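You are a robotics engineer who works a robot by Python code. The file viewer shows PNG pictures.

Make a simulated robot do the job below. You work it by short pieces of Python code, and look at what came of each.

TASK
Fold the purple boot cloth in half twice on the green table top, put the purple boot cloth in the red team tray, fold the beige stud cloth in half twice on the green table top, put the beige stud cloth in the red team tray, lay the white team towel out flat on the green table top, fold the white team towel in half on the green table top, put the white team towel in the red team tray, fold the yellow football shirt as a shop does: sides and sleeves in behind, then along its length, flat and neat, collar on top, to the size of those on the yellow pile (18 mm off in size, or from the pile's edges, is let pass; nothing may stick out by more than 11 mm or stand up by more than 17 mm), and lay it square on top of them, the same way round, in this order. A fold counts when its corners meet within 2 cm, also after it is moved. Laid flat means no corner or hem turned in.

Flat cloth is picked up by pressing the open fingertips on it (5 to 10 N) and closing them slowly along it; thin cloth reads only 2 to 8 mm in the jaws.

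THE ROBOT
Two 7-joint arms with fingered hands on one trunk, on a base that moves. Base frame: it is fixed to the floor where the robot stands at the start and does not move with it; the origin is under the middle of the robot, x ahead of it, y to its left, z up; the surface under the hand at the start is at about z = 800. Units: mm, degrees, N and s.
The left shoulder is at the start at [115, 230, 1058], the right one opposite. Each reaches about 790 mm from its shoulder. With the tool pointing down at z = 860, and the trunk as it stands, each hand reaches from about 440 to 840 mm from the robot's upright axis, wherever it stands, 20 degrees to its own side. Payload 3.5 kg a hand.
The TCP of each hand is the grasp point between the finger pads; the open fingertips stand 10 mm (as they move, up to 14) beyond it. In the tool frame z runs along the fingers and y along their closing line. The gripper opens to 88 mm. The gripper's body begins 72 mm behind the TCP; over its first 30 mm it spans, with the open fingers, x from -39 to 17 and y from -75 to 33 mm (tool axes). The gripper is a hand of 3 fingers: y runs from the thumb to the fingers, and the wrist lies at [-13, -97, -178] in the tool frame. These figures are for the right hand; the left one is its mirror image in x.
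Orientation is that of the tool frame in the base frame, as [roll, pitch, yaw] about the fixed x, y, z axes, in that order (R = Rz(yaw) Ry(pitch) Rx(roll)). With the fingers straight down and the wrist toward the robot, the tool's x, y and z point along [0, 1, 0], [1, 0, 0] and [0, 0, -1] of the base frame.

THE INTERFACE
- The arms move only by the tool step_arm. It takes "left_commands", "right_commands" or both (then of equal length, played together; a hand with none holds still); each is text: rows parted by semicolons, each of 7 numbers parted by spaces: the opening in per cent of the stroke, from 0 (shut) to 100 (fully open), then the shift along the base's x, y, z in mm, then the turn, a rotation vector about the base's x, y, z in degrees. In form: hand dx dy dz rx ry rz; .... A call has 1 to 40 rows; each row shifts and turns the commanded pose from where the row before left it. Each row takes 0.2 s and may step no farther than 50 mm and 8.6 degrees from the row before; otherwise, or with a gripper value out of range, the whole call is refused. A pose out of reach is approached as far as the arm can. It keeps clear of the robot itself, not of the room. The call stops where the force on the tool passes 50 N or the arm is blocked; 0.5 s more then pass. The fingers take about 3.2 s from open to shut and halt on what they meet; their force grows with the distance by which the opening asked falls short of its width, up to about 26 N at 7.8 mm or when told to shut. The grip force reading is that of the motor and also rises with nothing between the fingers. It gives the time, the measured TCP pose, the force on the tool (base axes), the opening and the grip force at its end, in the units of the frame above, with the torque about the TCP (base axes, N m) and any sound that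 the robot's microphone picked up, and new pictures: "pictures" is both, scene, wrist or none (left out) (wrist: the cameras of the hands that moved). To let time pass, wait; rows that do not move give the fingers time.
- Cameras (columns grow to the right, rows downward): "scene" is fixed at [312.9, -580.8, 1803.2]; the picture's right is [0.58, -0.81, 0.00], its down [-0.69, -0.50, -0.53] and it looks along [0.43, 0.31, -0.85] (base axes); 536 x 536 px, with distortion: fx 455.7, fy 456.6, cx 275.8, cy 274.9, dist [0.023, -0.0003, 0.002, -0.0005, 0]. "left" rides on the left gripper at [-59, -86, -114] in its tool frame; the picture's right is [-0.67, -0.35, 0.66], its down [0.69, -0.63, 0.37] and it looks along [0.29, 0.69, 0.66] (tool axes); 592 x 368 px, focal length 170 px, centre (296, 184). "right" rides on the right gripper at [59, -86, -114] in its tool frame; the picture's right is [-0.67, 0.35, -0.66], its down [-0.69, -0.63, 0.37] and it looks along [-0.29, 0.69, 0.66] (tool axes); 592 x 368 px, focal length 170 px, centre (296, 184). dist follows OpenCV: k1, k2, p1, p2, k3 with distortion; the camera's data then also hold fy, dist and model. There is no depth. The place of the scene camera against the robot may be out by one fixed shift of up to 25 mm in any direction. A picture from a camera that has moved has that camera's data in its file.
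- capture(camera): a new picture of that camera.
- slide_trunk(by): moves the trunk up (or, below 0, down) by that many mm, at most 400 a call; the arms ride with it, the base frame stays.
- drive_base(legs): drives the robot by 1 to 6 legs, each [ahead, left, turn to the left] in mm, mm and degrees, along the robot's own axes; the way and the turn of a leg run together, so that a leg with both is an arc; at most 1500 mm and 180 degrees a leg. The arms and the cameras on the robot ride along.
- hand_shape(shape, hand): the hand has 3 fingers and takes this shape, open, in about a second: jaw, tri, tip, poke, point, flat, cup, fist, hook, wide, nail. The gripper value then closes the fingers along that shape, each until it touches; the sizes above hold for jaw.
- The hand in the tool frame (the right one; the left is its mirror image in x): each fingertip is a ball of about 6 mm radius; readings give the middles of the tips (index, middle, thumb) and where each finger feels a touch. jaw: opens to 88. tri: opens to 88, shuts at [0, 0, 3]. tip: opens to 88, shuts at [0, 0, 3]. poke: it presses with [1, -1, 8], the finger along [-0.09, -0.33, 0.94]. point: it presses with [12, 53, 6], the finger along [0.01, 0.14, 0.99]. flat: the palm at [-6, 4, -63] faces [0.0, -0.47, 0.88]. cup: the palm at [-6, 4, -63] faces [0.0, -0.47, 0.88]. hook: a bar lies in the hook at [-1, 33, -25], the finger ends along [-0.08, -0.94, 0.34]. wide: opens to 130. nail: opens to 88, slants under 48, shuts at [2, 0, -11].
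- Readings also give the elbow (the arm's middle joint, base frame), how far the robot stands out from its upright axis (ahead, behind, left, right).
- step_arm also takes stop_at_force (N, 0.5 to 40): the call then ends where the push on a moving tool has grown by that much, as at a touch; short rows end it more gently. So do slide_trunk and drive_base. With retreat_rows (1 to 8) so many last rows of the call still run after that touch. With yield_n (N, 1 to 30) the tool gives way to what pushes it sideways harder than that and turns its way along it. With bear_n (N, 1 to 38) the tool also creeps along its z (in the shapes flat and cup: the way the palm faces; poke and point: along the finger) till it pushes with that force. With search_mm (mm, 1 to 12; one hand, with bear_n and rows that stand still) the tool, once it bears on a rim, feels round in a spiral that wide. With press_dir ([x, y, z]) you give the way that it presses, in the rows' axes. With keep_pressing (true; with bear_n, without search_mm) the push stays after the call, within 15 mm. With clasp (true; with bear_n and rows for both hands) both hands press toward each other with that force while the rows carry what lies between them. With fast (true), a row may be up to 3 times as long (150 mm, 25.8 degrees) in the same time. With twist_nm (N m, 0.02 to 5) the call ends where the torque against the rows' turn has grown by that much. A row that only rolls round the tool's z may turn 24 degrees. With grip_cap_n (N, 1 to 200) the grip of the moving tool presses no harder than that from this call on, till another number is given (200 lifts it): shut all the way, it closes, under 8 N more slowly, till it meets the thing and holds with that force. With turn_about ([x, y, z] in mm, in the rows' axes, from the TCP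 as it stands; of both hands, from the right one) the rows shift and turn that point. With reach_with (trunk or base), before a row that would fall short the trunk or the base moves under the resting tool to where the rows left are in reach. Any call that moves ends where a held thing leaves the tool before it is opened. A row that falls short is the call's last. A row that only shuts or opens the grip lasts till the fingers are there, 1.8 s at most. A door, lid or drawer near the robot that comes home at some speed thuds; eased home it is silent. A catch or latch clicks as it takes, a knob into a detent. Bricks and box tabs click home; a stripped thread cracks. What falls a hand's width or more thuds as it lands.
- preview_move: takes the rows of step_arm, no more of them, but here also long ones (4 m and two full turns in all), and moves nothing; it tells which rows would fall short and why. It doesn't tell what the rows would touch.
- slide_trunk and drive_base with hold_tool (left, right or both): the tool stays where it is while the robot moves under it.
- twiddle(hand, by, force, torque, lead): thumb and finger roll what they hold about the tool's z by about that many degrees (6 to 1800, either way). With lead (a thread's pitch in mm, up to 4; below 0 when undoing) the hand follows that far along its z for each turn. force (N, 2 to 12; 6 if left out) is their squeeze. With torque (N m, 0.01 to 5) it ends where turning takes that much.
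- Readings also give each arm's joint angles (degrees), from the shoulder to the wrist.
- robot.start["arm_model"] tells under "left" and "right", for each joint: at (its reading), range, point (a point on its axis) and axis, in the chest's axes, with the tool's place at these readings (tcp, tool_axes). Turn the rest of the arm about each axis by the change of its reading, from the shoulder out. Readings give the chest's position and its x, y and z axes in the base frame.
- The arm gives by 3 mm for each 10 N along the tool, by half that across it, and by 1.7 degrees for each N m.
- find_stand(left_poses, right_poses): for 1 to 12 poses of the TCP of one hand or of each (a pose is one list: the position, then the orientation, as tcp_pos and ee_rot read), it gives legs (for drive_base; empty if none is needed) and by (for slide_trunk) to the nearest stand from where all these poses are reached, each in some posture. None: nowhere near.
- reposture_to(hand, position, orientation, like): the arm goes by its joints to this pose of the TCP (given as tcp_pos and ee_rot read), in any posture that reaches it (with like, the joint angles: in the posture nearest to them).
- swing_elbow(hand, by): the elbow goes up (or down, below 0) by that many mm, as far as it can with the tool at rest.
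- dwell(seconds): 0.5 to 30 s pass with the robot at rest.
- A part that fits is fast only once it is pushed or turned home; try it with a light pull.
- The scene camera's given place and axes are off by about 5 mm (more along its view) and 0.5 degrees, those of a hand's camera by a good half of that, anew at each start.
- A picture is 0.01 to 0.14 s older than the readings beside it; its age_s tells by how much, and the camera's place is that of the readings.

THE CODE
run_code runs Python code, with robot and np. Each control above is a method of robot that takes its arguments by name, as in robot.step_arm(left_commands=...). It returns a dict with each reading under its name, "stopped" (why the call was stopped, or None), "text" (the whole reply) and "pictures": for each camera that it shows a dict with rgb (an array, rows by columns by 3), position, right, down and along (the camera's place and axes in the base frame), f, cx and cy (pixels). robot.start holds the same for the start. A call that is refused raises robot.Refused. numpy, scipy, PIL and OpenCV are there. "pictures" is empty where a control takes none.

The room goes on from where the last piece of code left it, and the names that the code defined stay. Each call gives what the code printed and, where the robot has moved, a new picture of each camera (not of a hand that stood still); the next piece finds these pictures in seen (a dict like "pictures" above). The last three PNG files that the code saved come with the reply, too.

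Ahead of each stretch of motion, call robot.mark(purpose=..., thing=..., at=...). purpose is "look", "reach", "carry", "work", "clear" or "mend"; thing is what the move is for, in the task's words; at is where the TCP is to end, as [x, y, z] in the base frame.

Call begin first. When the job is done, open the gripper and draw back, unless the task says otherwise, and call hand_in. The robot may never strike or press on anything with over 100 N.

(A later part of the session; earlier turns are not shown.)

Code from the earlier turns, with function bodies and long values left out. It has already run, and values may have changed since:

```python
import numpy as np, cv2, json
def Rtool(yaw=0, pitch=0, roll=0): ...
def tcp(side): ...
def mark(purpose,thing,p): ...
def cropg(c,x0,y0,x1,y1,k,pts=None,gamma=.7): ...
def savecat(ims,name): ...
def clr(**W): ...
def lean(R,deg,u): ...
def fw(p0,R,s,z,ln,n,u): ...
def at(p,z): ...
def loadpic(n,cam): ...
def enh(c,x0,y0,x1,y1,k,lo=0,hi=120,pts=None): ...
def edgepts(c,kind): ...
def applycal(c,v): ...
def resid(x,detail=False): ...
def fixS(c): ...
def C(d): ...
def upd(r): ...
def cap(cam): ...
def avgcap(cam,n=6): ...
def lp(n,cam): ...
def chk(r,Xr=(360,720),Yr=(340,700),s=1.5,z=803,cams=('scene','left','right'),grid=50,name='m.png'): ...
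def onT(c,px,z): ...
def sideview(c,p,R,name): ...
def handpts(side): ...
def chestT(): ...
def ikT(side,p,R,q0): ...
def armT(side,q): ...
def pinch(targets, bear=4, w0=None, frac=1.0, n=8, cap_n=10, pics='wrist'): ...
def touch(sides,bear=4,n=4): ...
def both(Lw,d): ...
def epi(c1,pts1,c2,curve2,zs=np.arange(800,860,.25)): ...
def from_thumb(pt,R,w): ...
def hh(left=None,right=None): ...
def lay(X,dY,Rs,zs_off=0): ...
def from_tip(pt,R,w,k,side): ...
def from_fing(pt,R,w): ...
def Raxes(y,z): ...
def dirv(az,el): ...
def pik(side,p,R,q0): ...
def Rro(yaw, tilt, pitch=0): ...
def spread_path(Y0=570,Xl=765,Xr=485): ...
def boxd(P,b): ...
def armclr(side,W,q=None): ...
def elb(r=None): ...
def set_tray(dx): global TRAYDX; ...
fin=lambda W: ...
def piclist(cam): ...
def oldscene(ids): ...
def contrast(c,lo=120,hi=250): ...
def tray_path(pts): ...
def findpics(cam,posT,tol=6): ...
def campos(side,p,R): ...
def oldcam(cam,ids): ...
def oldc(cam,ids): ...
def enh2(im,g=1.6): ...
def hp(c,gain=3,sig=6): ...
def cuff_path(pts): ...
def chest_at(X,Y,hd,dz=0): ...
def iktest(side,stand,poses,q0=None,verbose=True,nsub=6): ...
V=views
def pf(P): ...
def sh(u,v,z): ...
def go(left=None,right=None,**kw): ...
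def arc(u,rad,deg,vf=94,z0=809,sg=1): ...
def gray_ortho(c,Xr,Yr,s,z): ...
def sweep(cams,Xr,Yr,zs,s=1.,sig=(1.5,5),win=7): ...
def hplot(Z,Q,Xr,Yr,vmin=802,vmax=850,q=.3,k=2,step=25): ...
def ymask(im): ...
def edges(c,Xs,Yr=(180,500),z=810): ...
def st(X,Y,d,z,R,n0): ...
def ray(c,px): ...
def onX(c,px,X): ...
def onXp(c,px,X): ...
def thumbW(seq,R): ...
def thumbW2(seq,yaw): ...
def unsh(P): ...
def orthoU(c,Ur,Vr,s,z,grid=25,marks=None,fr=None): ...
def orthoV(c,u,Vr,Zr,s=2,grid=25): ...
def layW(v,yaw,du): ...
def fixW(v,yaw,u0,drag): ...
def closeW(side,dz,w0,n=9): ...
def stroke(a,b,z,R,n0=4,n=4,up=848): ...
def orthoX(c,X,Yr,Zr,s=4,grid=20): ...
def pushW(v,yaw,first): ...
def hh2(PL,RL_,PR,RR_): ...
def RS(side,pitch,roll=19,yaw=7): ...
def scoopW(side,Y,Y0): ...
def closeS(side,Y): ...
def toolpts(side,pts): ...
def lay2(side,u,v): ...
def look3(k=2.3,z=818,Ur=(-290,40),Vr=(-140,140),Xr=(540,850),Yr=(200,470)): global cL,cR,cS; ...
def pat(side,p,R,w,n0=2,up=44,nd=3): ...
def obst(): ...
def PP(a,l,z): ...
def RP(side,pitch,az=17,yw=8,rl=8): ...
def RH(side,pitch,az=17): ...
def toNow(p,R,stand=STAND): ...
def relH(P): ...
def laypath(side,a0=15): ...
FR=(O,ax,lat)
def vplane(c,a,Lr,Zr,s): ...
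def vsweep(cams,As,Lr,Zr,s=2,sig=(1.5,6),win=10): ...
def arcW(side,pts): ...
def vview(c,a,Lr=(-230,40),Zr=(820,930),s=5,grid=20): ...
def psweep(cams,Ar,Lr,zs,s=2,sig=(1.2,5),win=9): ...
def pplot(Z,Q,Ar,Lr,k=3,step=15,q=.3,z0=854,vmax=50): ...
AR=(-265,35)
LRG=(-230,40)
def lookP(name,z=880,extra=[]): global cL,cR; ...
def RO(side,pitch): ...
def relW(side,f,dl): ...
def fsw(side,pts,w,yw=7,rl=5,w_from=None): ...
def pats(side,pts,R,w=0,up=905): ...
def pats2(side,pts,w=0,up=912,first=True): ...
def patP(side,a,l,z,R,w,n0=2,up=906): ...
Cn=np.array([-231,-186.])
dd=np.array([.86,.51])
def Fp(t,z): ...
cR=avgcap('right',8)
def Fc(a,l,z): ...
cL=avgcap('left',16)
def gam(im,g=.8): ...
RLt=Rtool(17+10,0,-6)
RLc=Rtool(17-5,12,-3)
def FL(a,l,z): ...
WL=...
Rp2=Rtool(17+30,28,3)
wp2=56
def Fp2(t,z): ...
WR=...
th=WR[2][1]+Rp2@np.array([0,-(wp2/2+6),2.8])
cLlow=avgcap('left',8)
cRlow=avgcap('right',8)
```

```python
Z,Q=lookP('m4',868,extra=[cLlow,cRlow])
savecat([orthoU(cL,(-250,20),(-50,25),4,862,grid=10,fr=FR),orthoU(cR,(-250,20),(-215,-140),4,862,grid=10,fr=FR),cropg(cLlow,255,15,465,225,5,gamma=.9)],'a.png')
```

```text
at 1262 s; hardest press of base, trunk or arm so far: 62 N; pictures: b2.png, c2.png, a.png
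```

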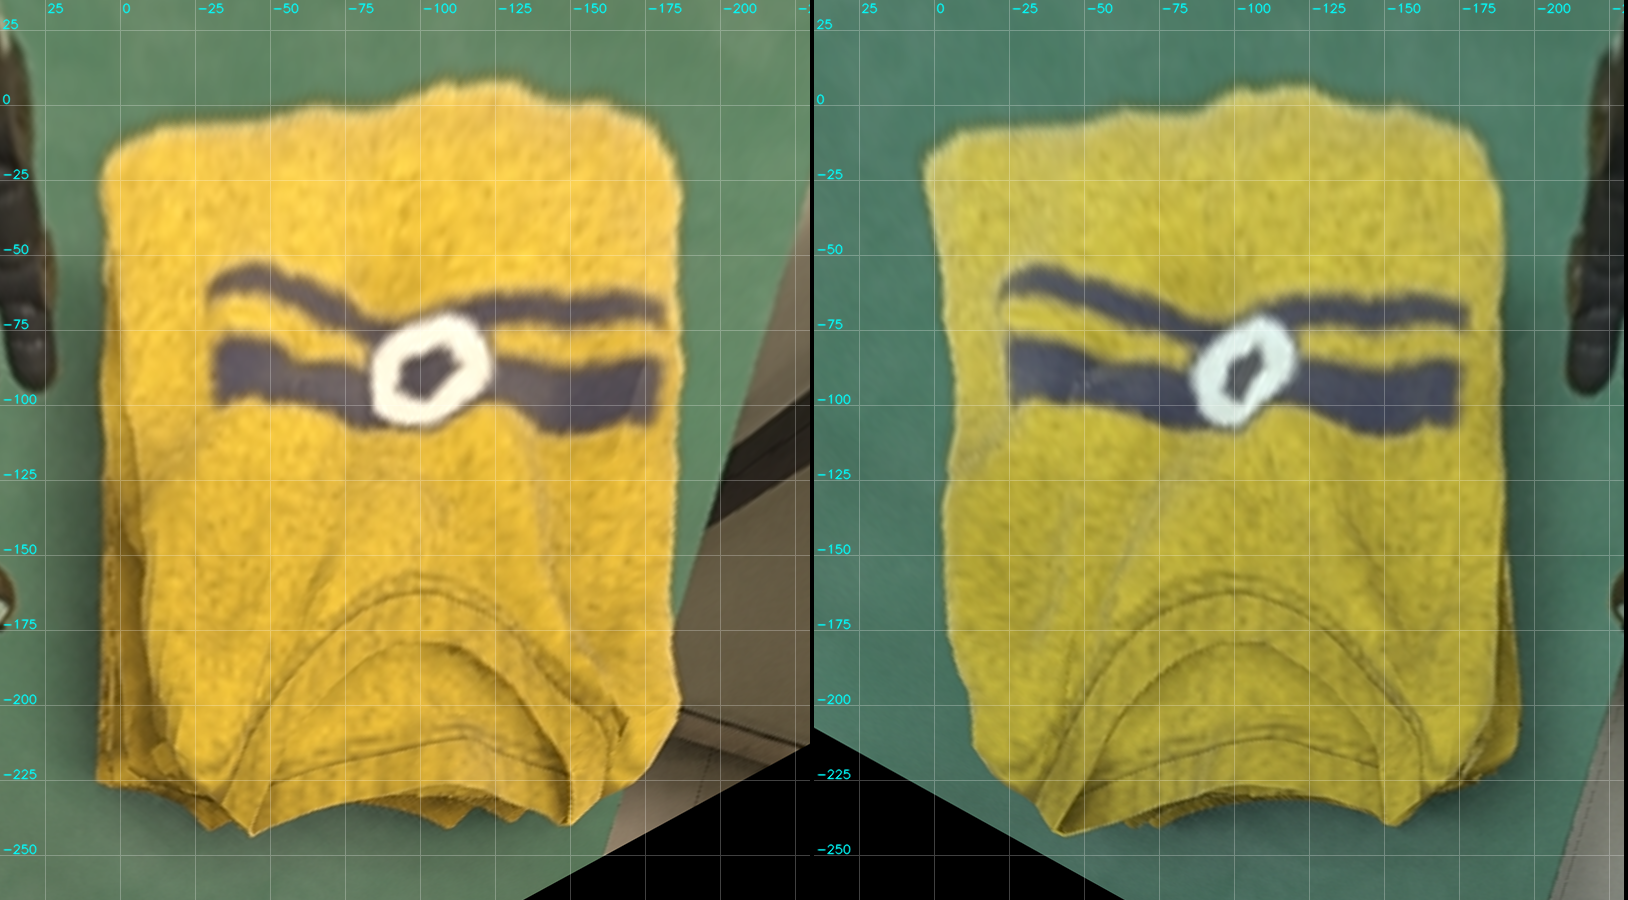

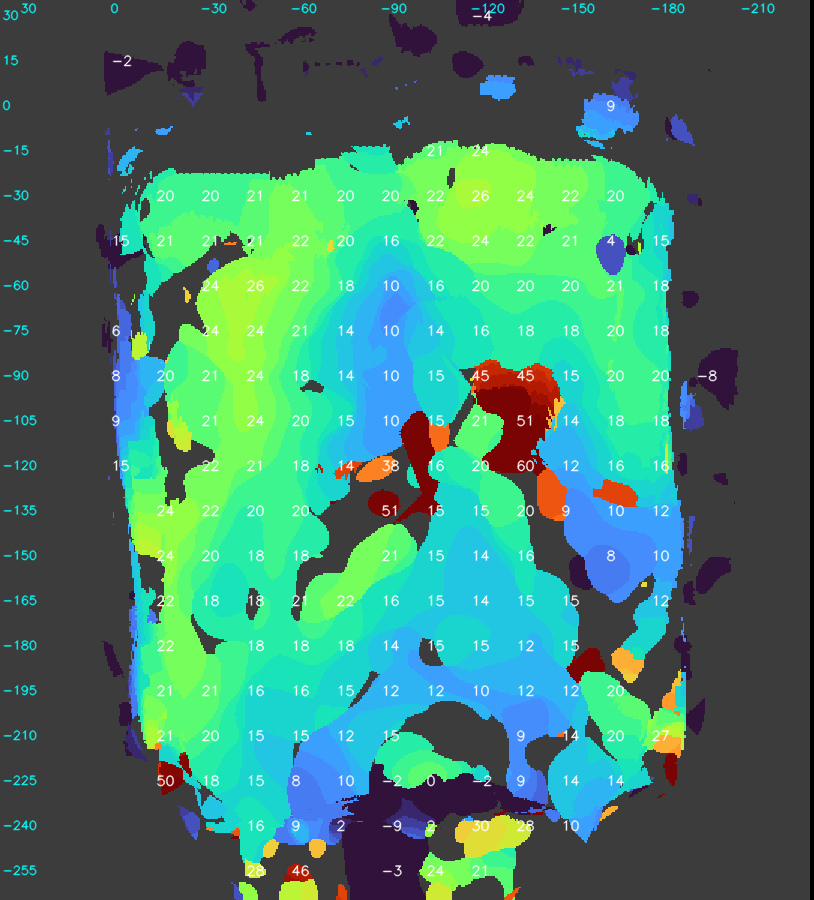

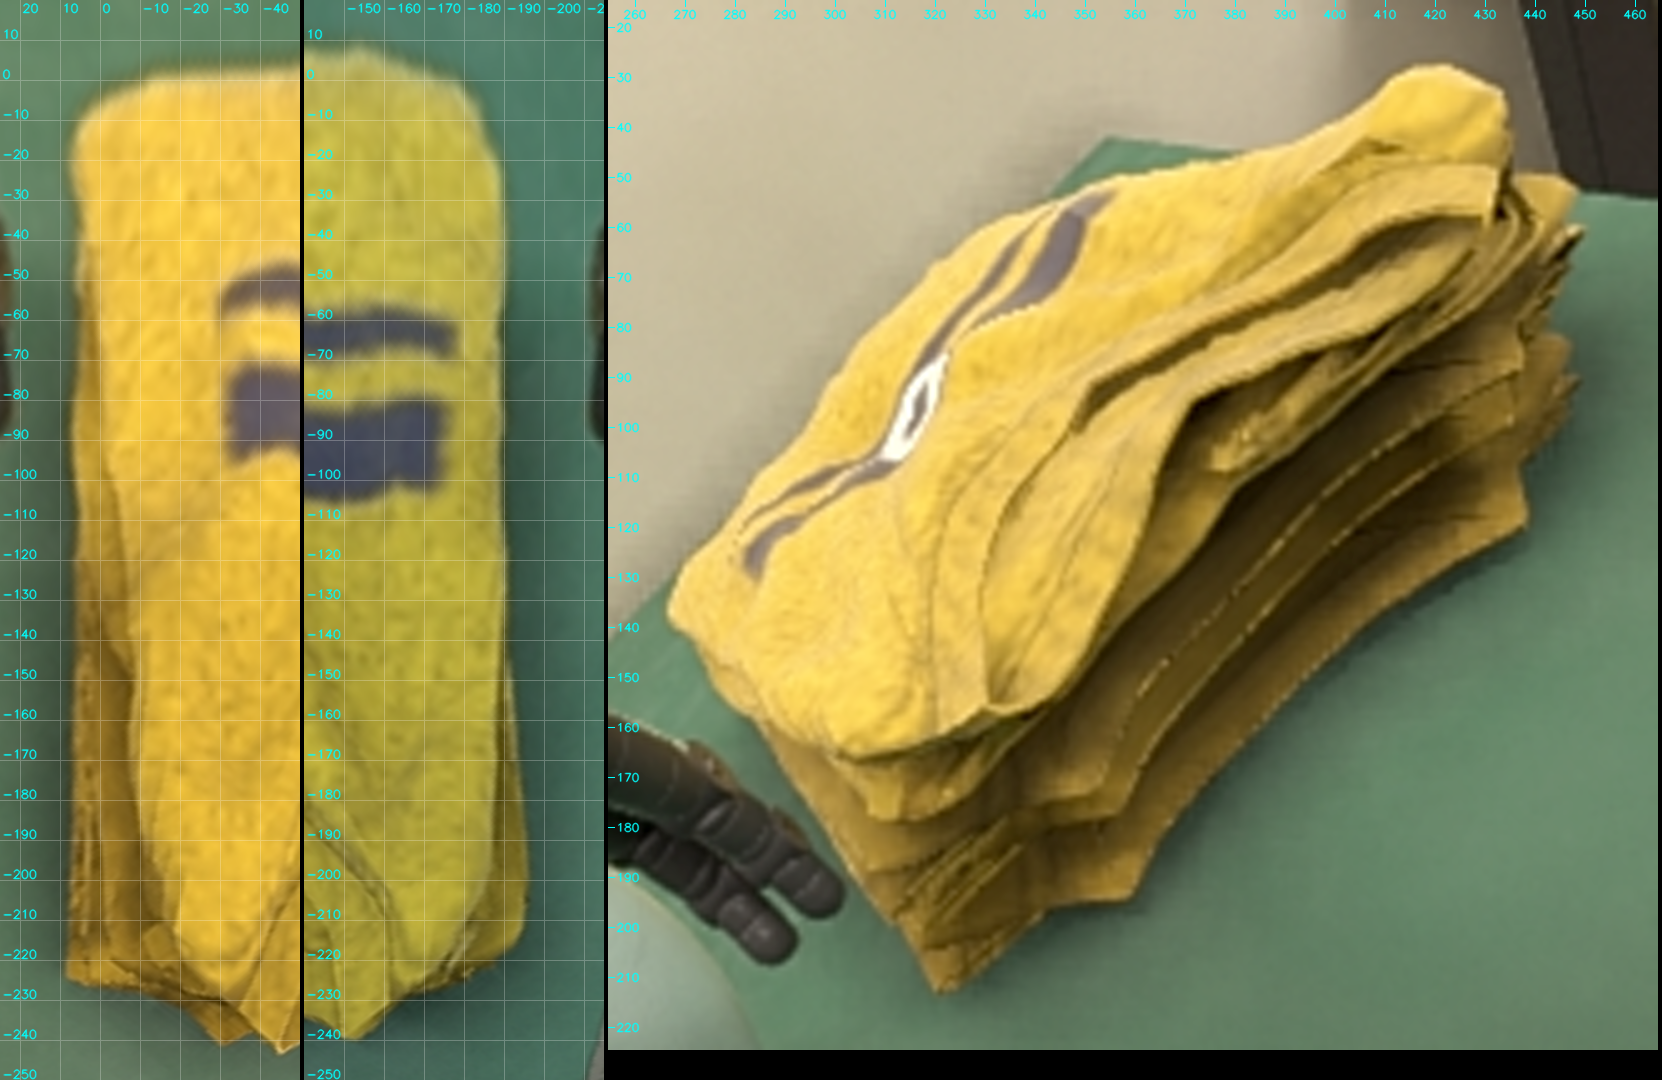

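```python
WL=[(14,PP(-285,75,1010),RP('left',18,10,yw=6,rl=8),(40,88))]
WR=[(14,PP(-310,-235,1010),RP('right',18,10,yw=6,rl=8),(40,88))]
print(hh(WL,WR),armclr('left',WL),armclr('right',WR))
mark('clear','yellow football shirt',WL[0][1])
r=go(left=WL,right=WR)
```

```text
hand-hand (126.7, 0)
126.7 ((106, 'table', 12), array([ 241., -155.,  888.]), array([  28.,   -0.,    0.,  141.,   51., -136.,   59.]), 15.1) ((134, 'table', 13), array([ 345., -780.,  982.]), array([  38.,   41.,  -22.,  134.,   62., -106.,   80.]), 0.4)
left forearm clr (106, 'table', 12) elbow [ 241. -155.  888.] ikerr 15.1
right forearm clr (134, 'table', 13) elbow [ 345. -780.  982.] ikerr 0.4
left clearance (150.6, 'table5')
right clearance (149.6, 'table5')
left 14 rows, max step [15.6  1.4]
right 14 rows, max step [17.1  1.4]
t 1265.3 stopped None base [  78.4 -398.9    5. ] chest z 1164.2
  left [ 494.8 -185.3 1008.5] ypr [ 4.2 16.8 -5.9] w 85.0 gf 0.0 F [ 1.3  0.6 -0.1] q [27, 3, -1, 144, 55, -140, 65]
  right [ 560.4 -490.5 1010. ] ypr [16.4 17.9  6. ] w 80.7 gf 0.1 F [-0.3 -0.2  0.9] q [39, 41, -21, 135, 62, -107, 81]
  >> ["left joints allow a turn about the tool's z of: [320.0, -30.0]", "right joints allow a turn about the tool's z of: [40.0, -300.0]", 'hardest press of base, trunk or arm so far: 62 N', 'stops so far: 1']
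   elbows [[236.0, -140.0, 886.0], [345.0, -779.0, 980.0]]
at 1266 s; hardest press of base, trunk or arm so far: 62 N; pictures: scene, right, left
```

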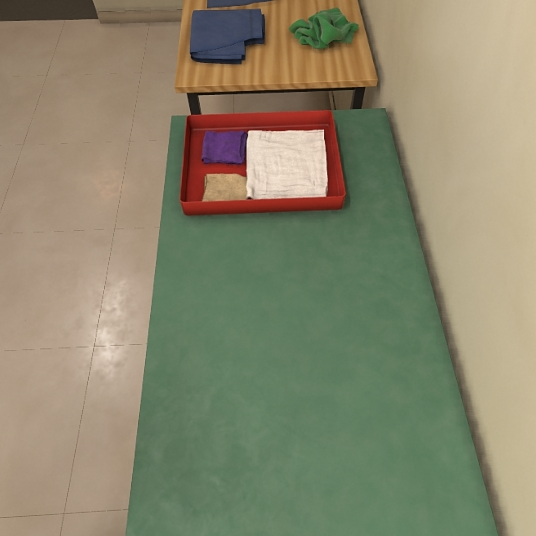

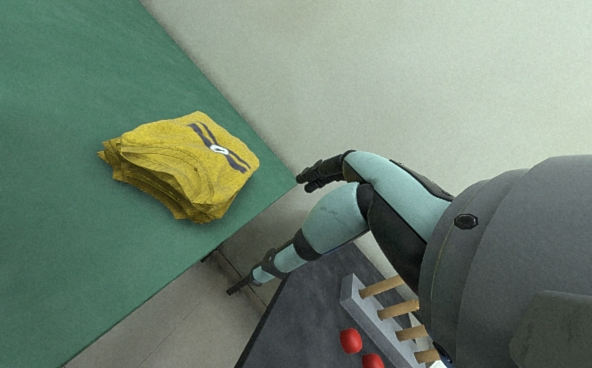

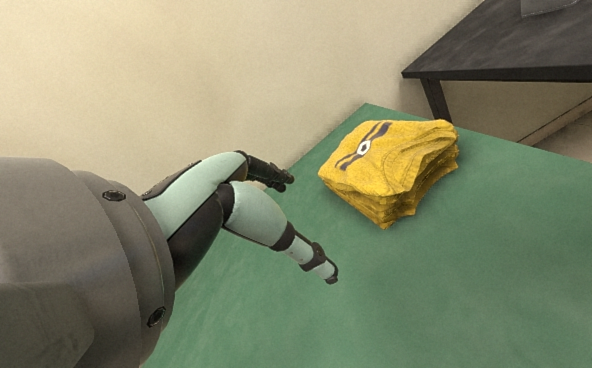

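```python
cL=avgcap('left',12); cR=avgcap('right',12)
savecat([cropg(cL,305,105,470,240,6,gamma=.9),cropg(cR,90,100,270,235,5,gamma=.8)],'b2.png')
Z,Q=psweep([cL,cR,V['m4'][0],V['m4'][1]],AR,LRG,np.arange(845,895,1.5))
savecat([pplot(Z,Q,AR,LRG)],'c2.png')
sub=Z[int((AR[1]+20)*2):int((AR[1]+215)*2),int((LRG[1]+15)*2):int((LRG[1]+178)*2)]; qq=Q[int((AR[1]+20)*2):int((AR[1]+215)*2),int((LRG[1]+15)*2):int((LRG[1]+178)*2)]
print(np.percentile(sub[qq>.45]-854,[2,50,98]))
```

```text
[ 9.  19.5 25.5]
at 1274 s; hardest press of base, trunk or arm so far: 62 N; pictures: b2.png, c2.png
```

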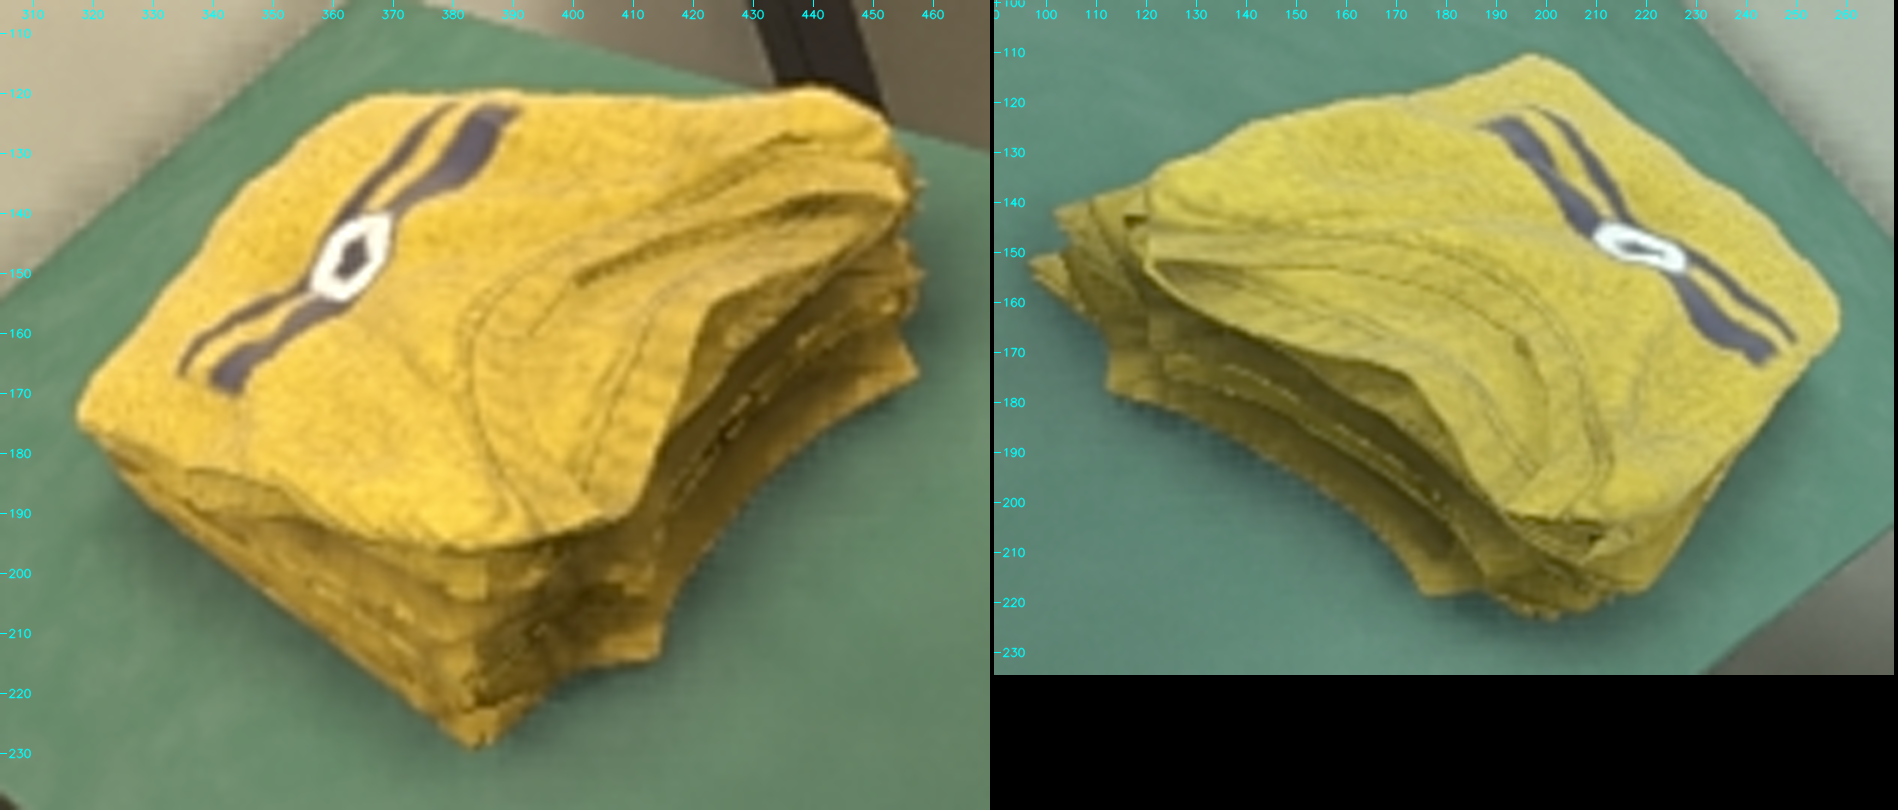

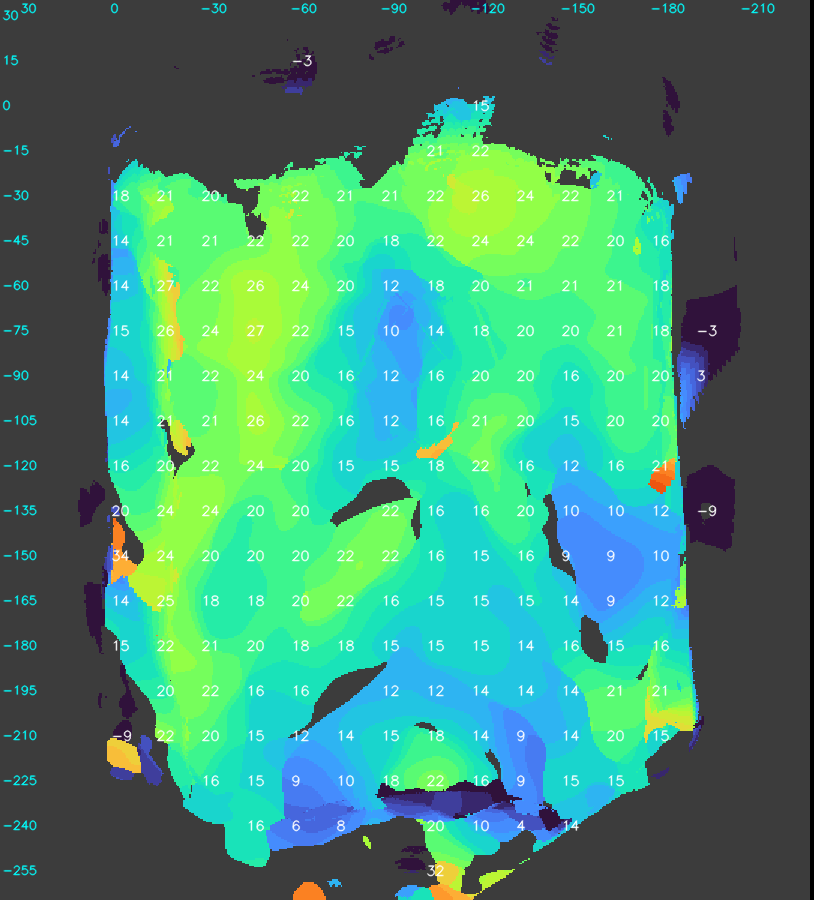

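Request:
hand_in()

```text
Handed in.
```

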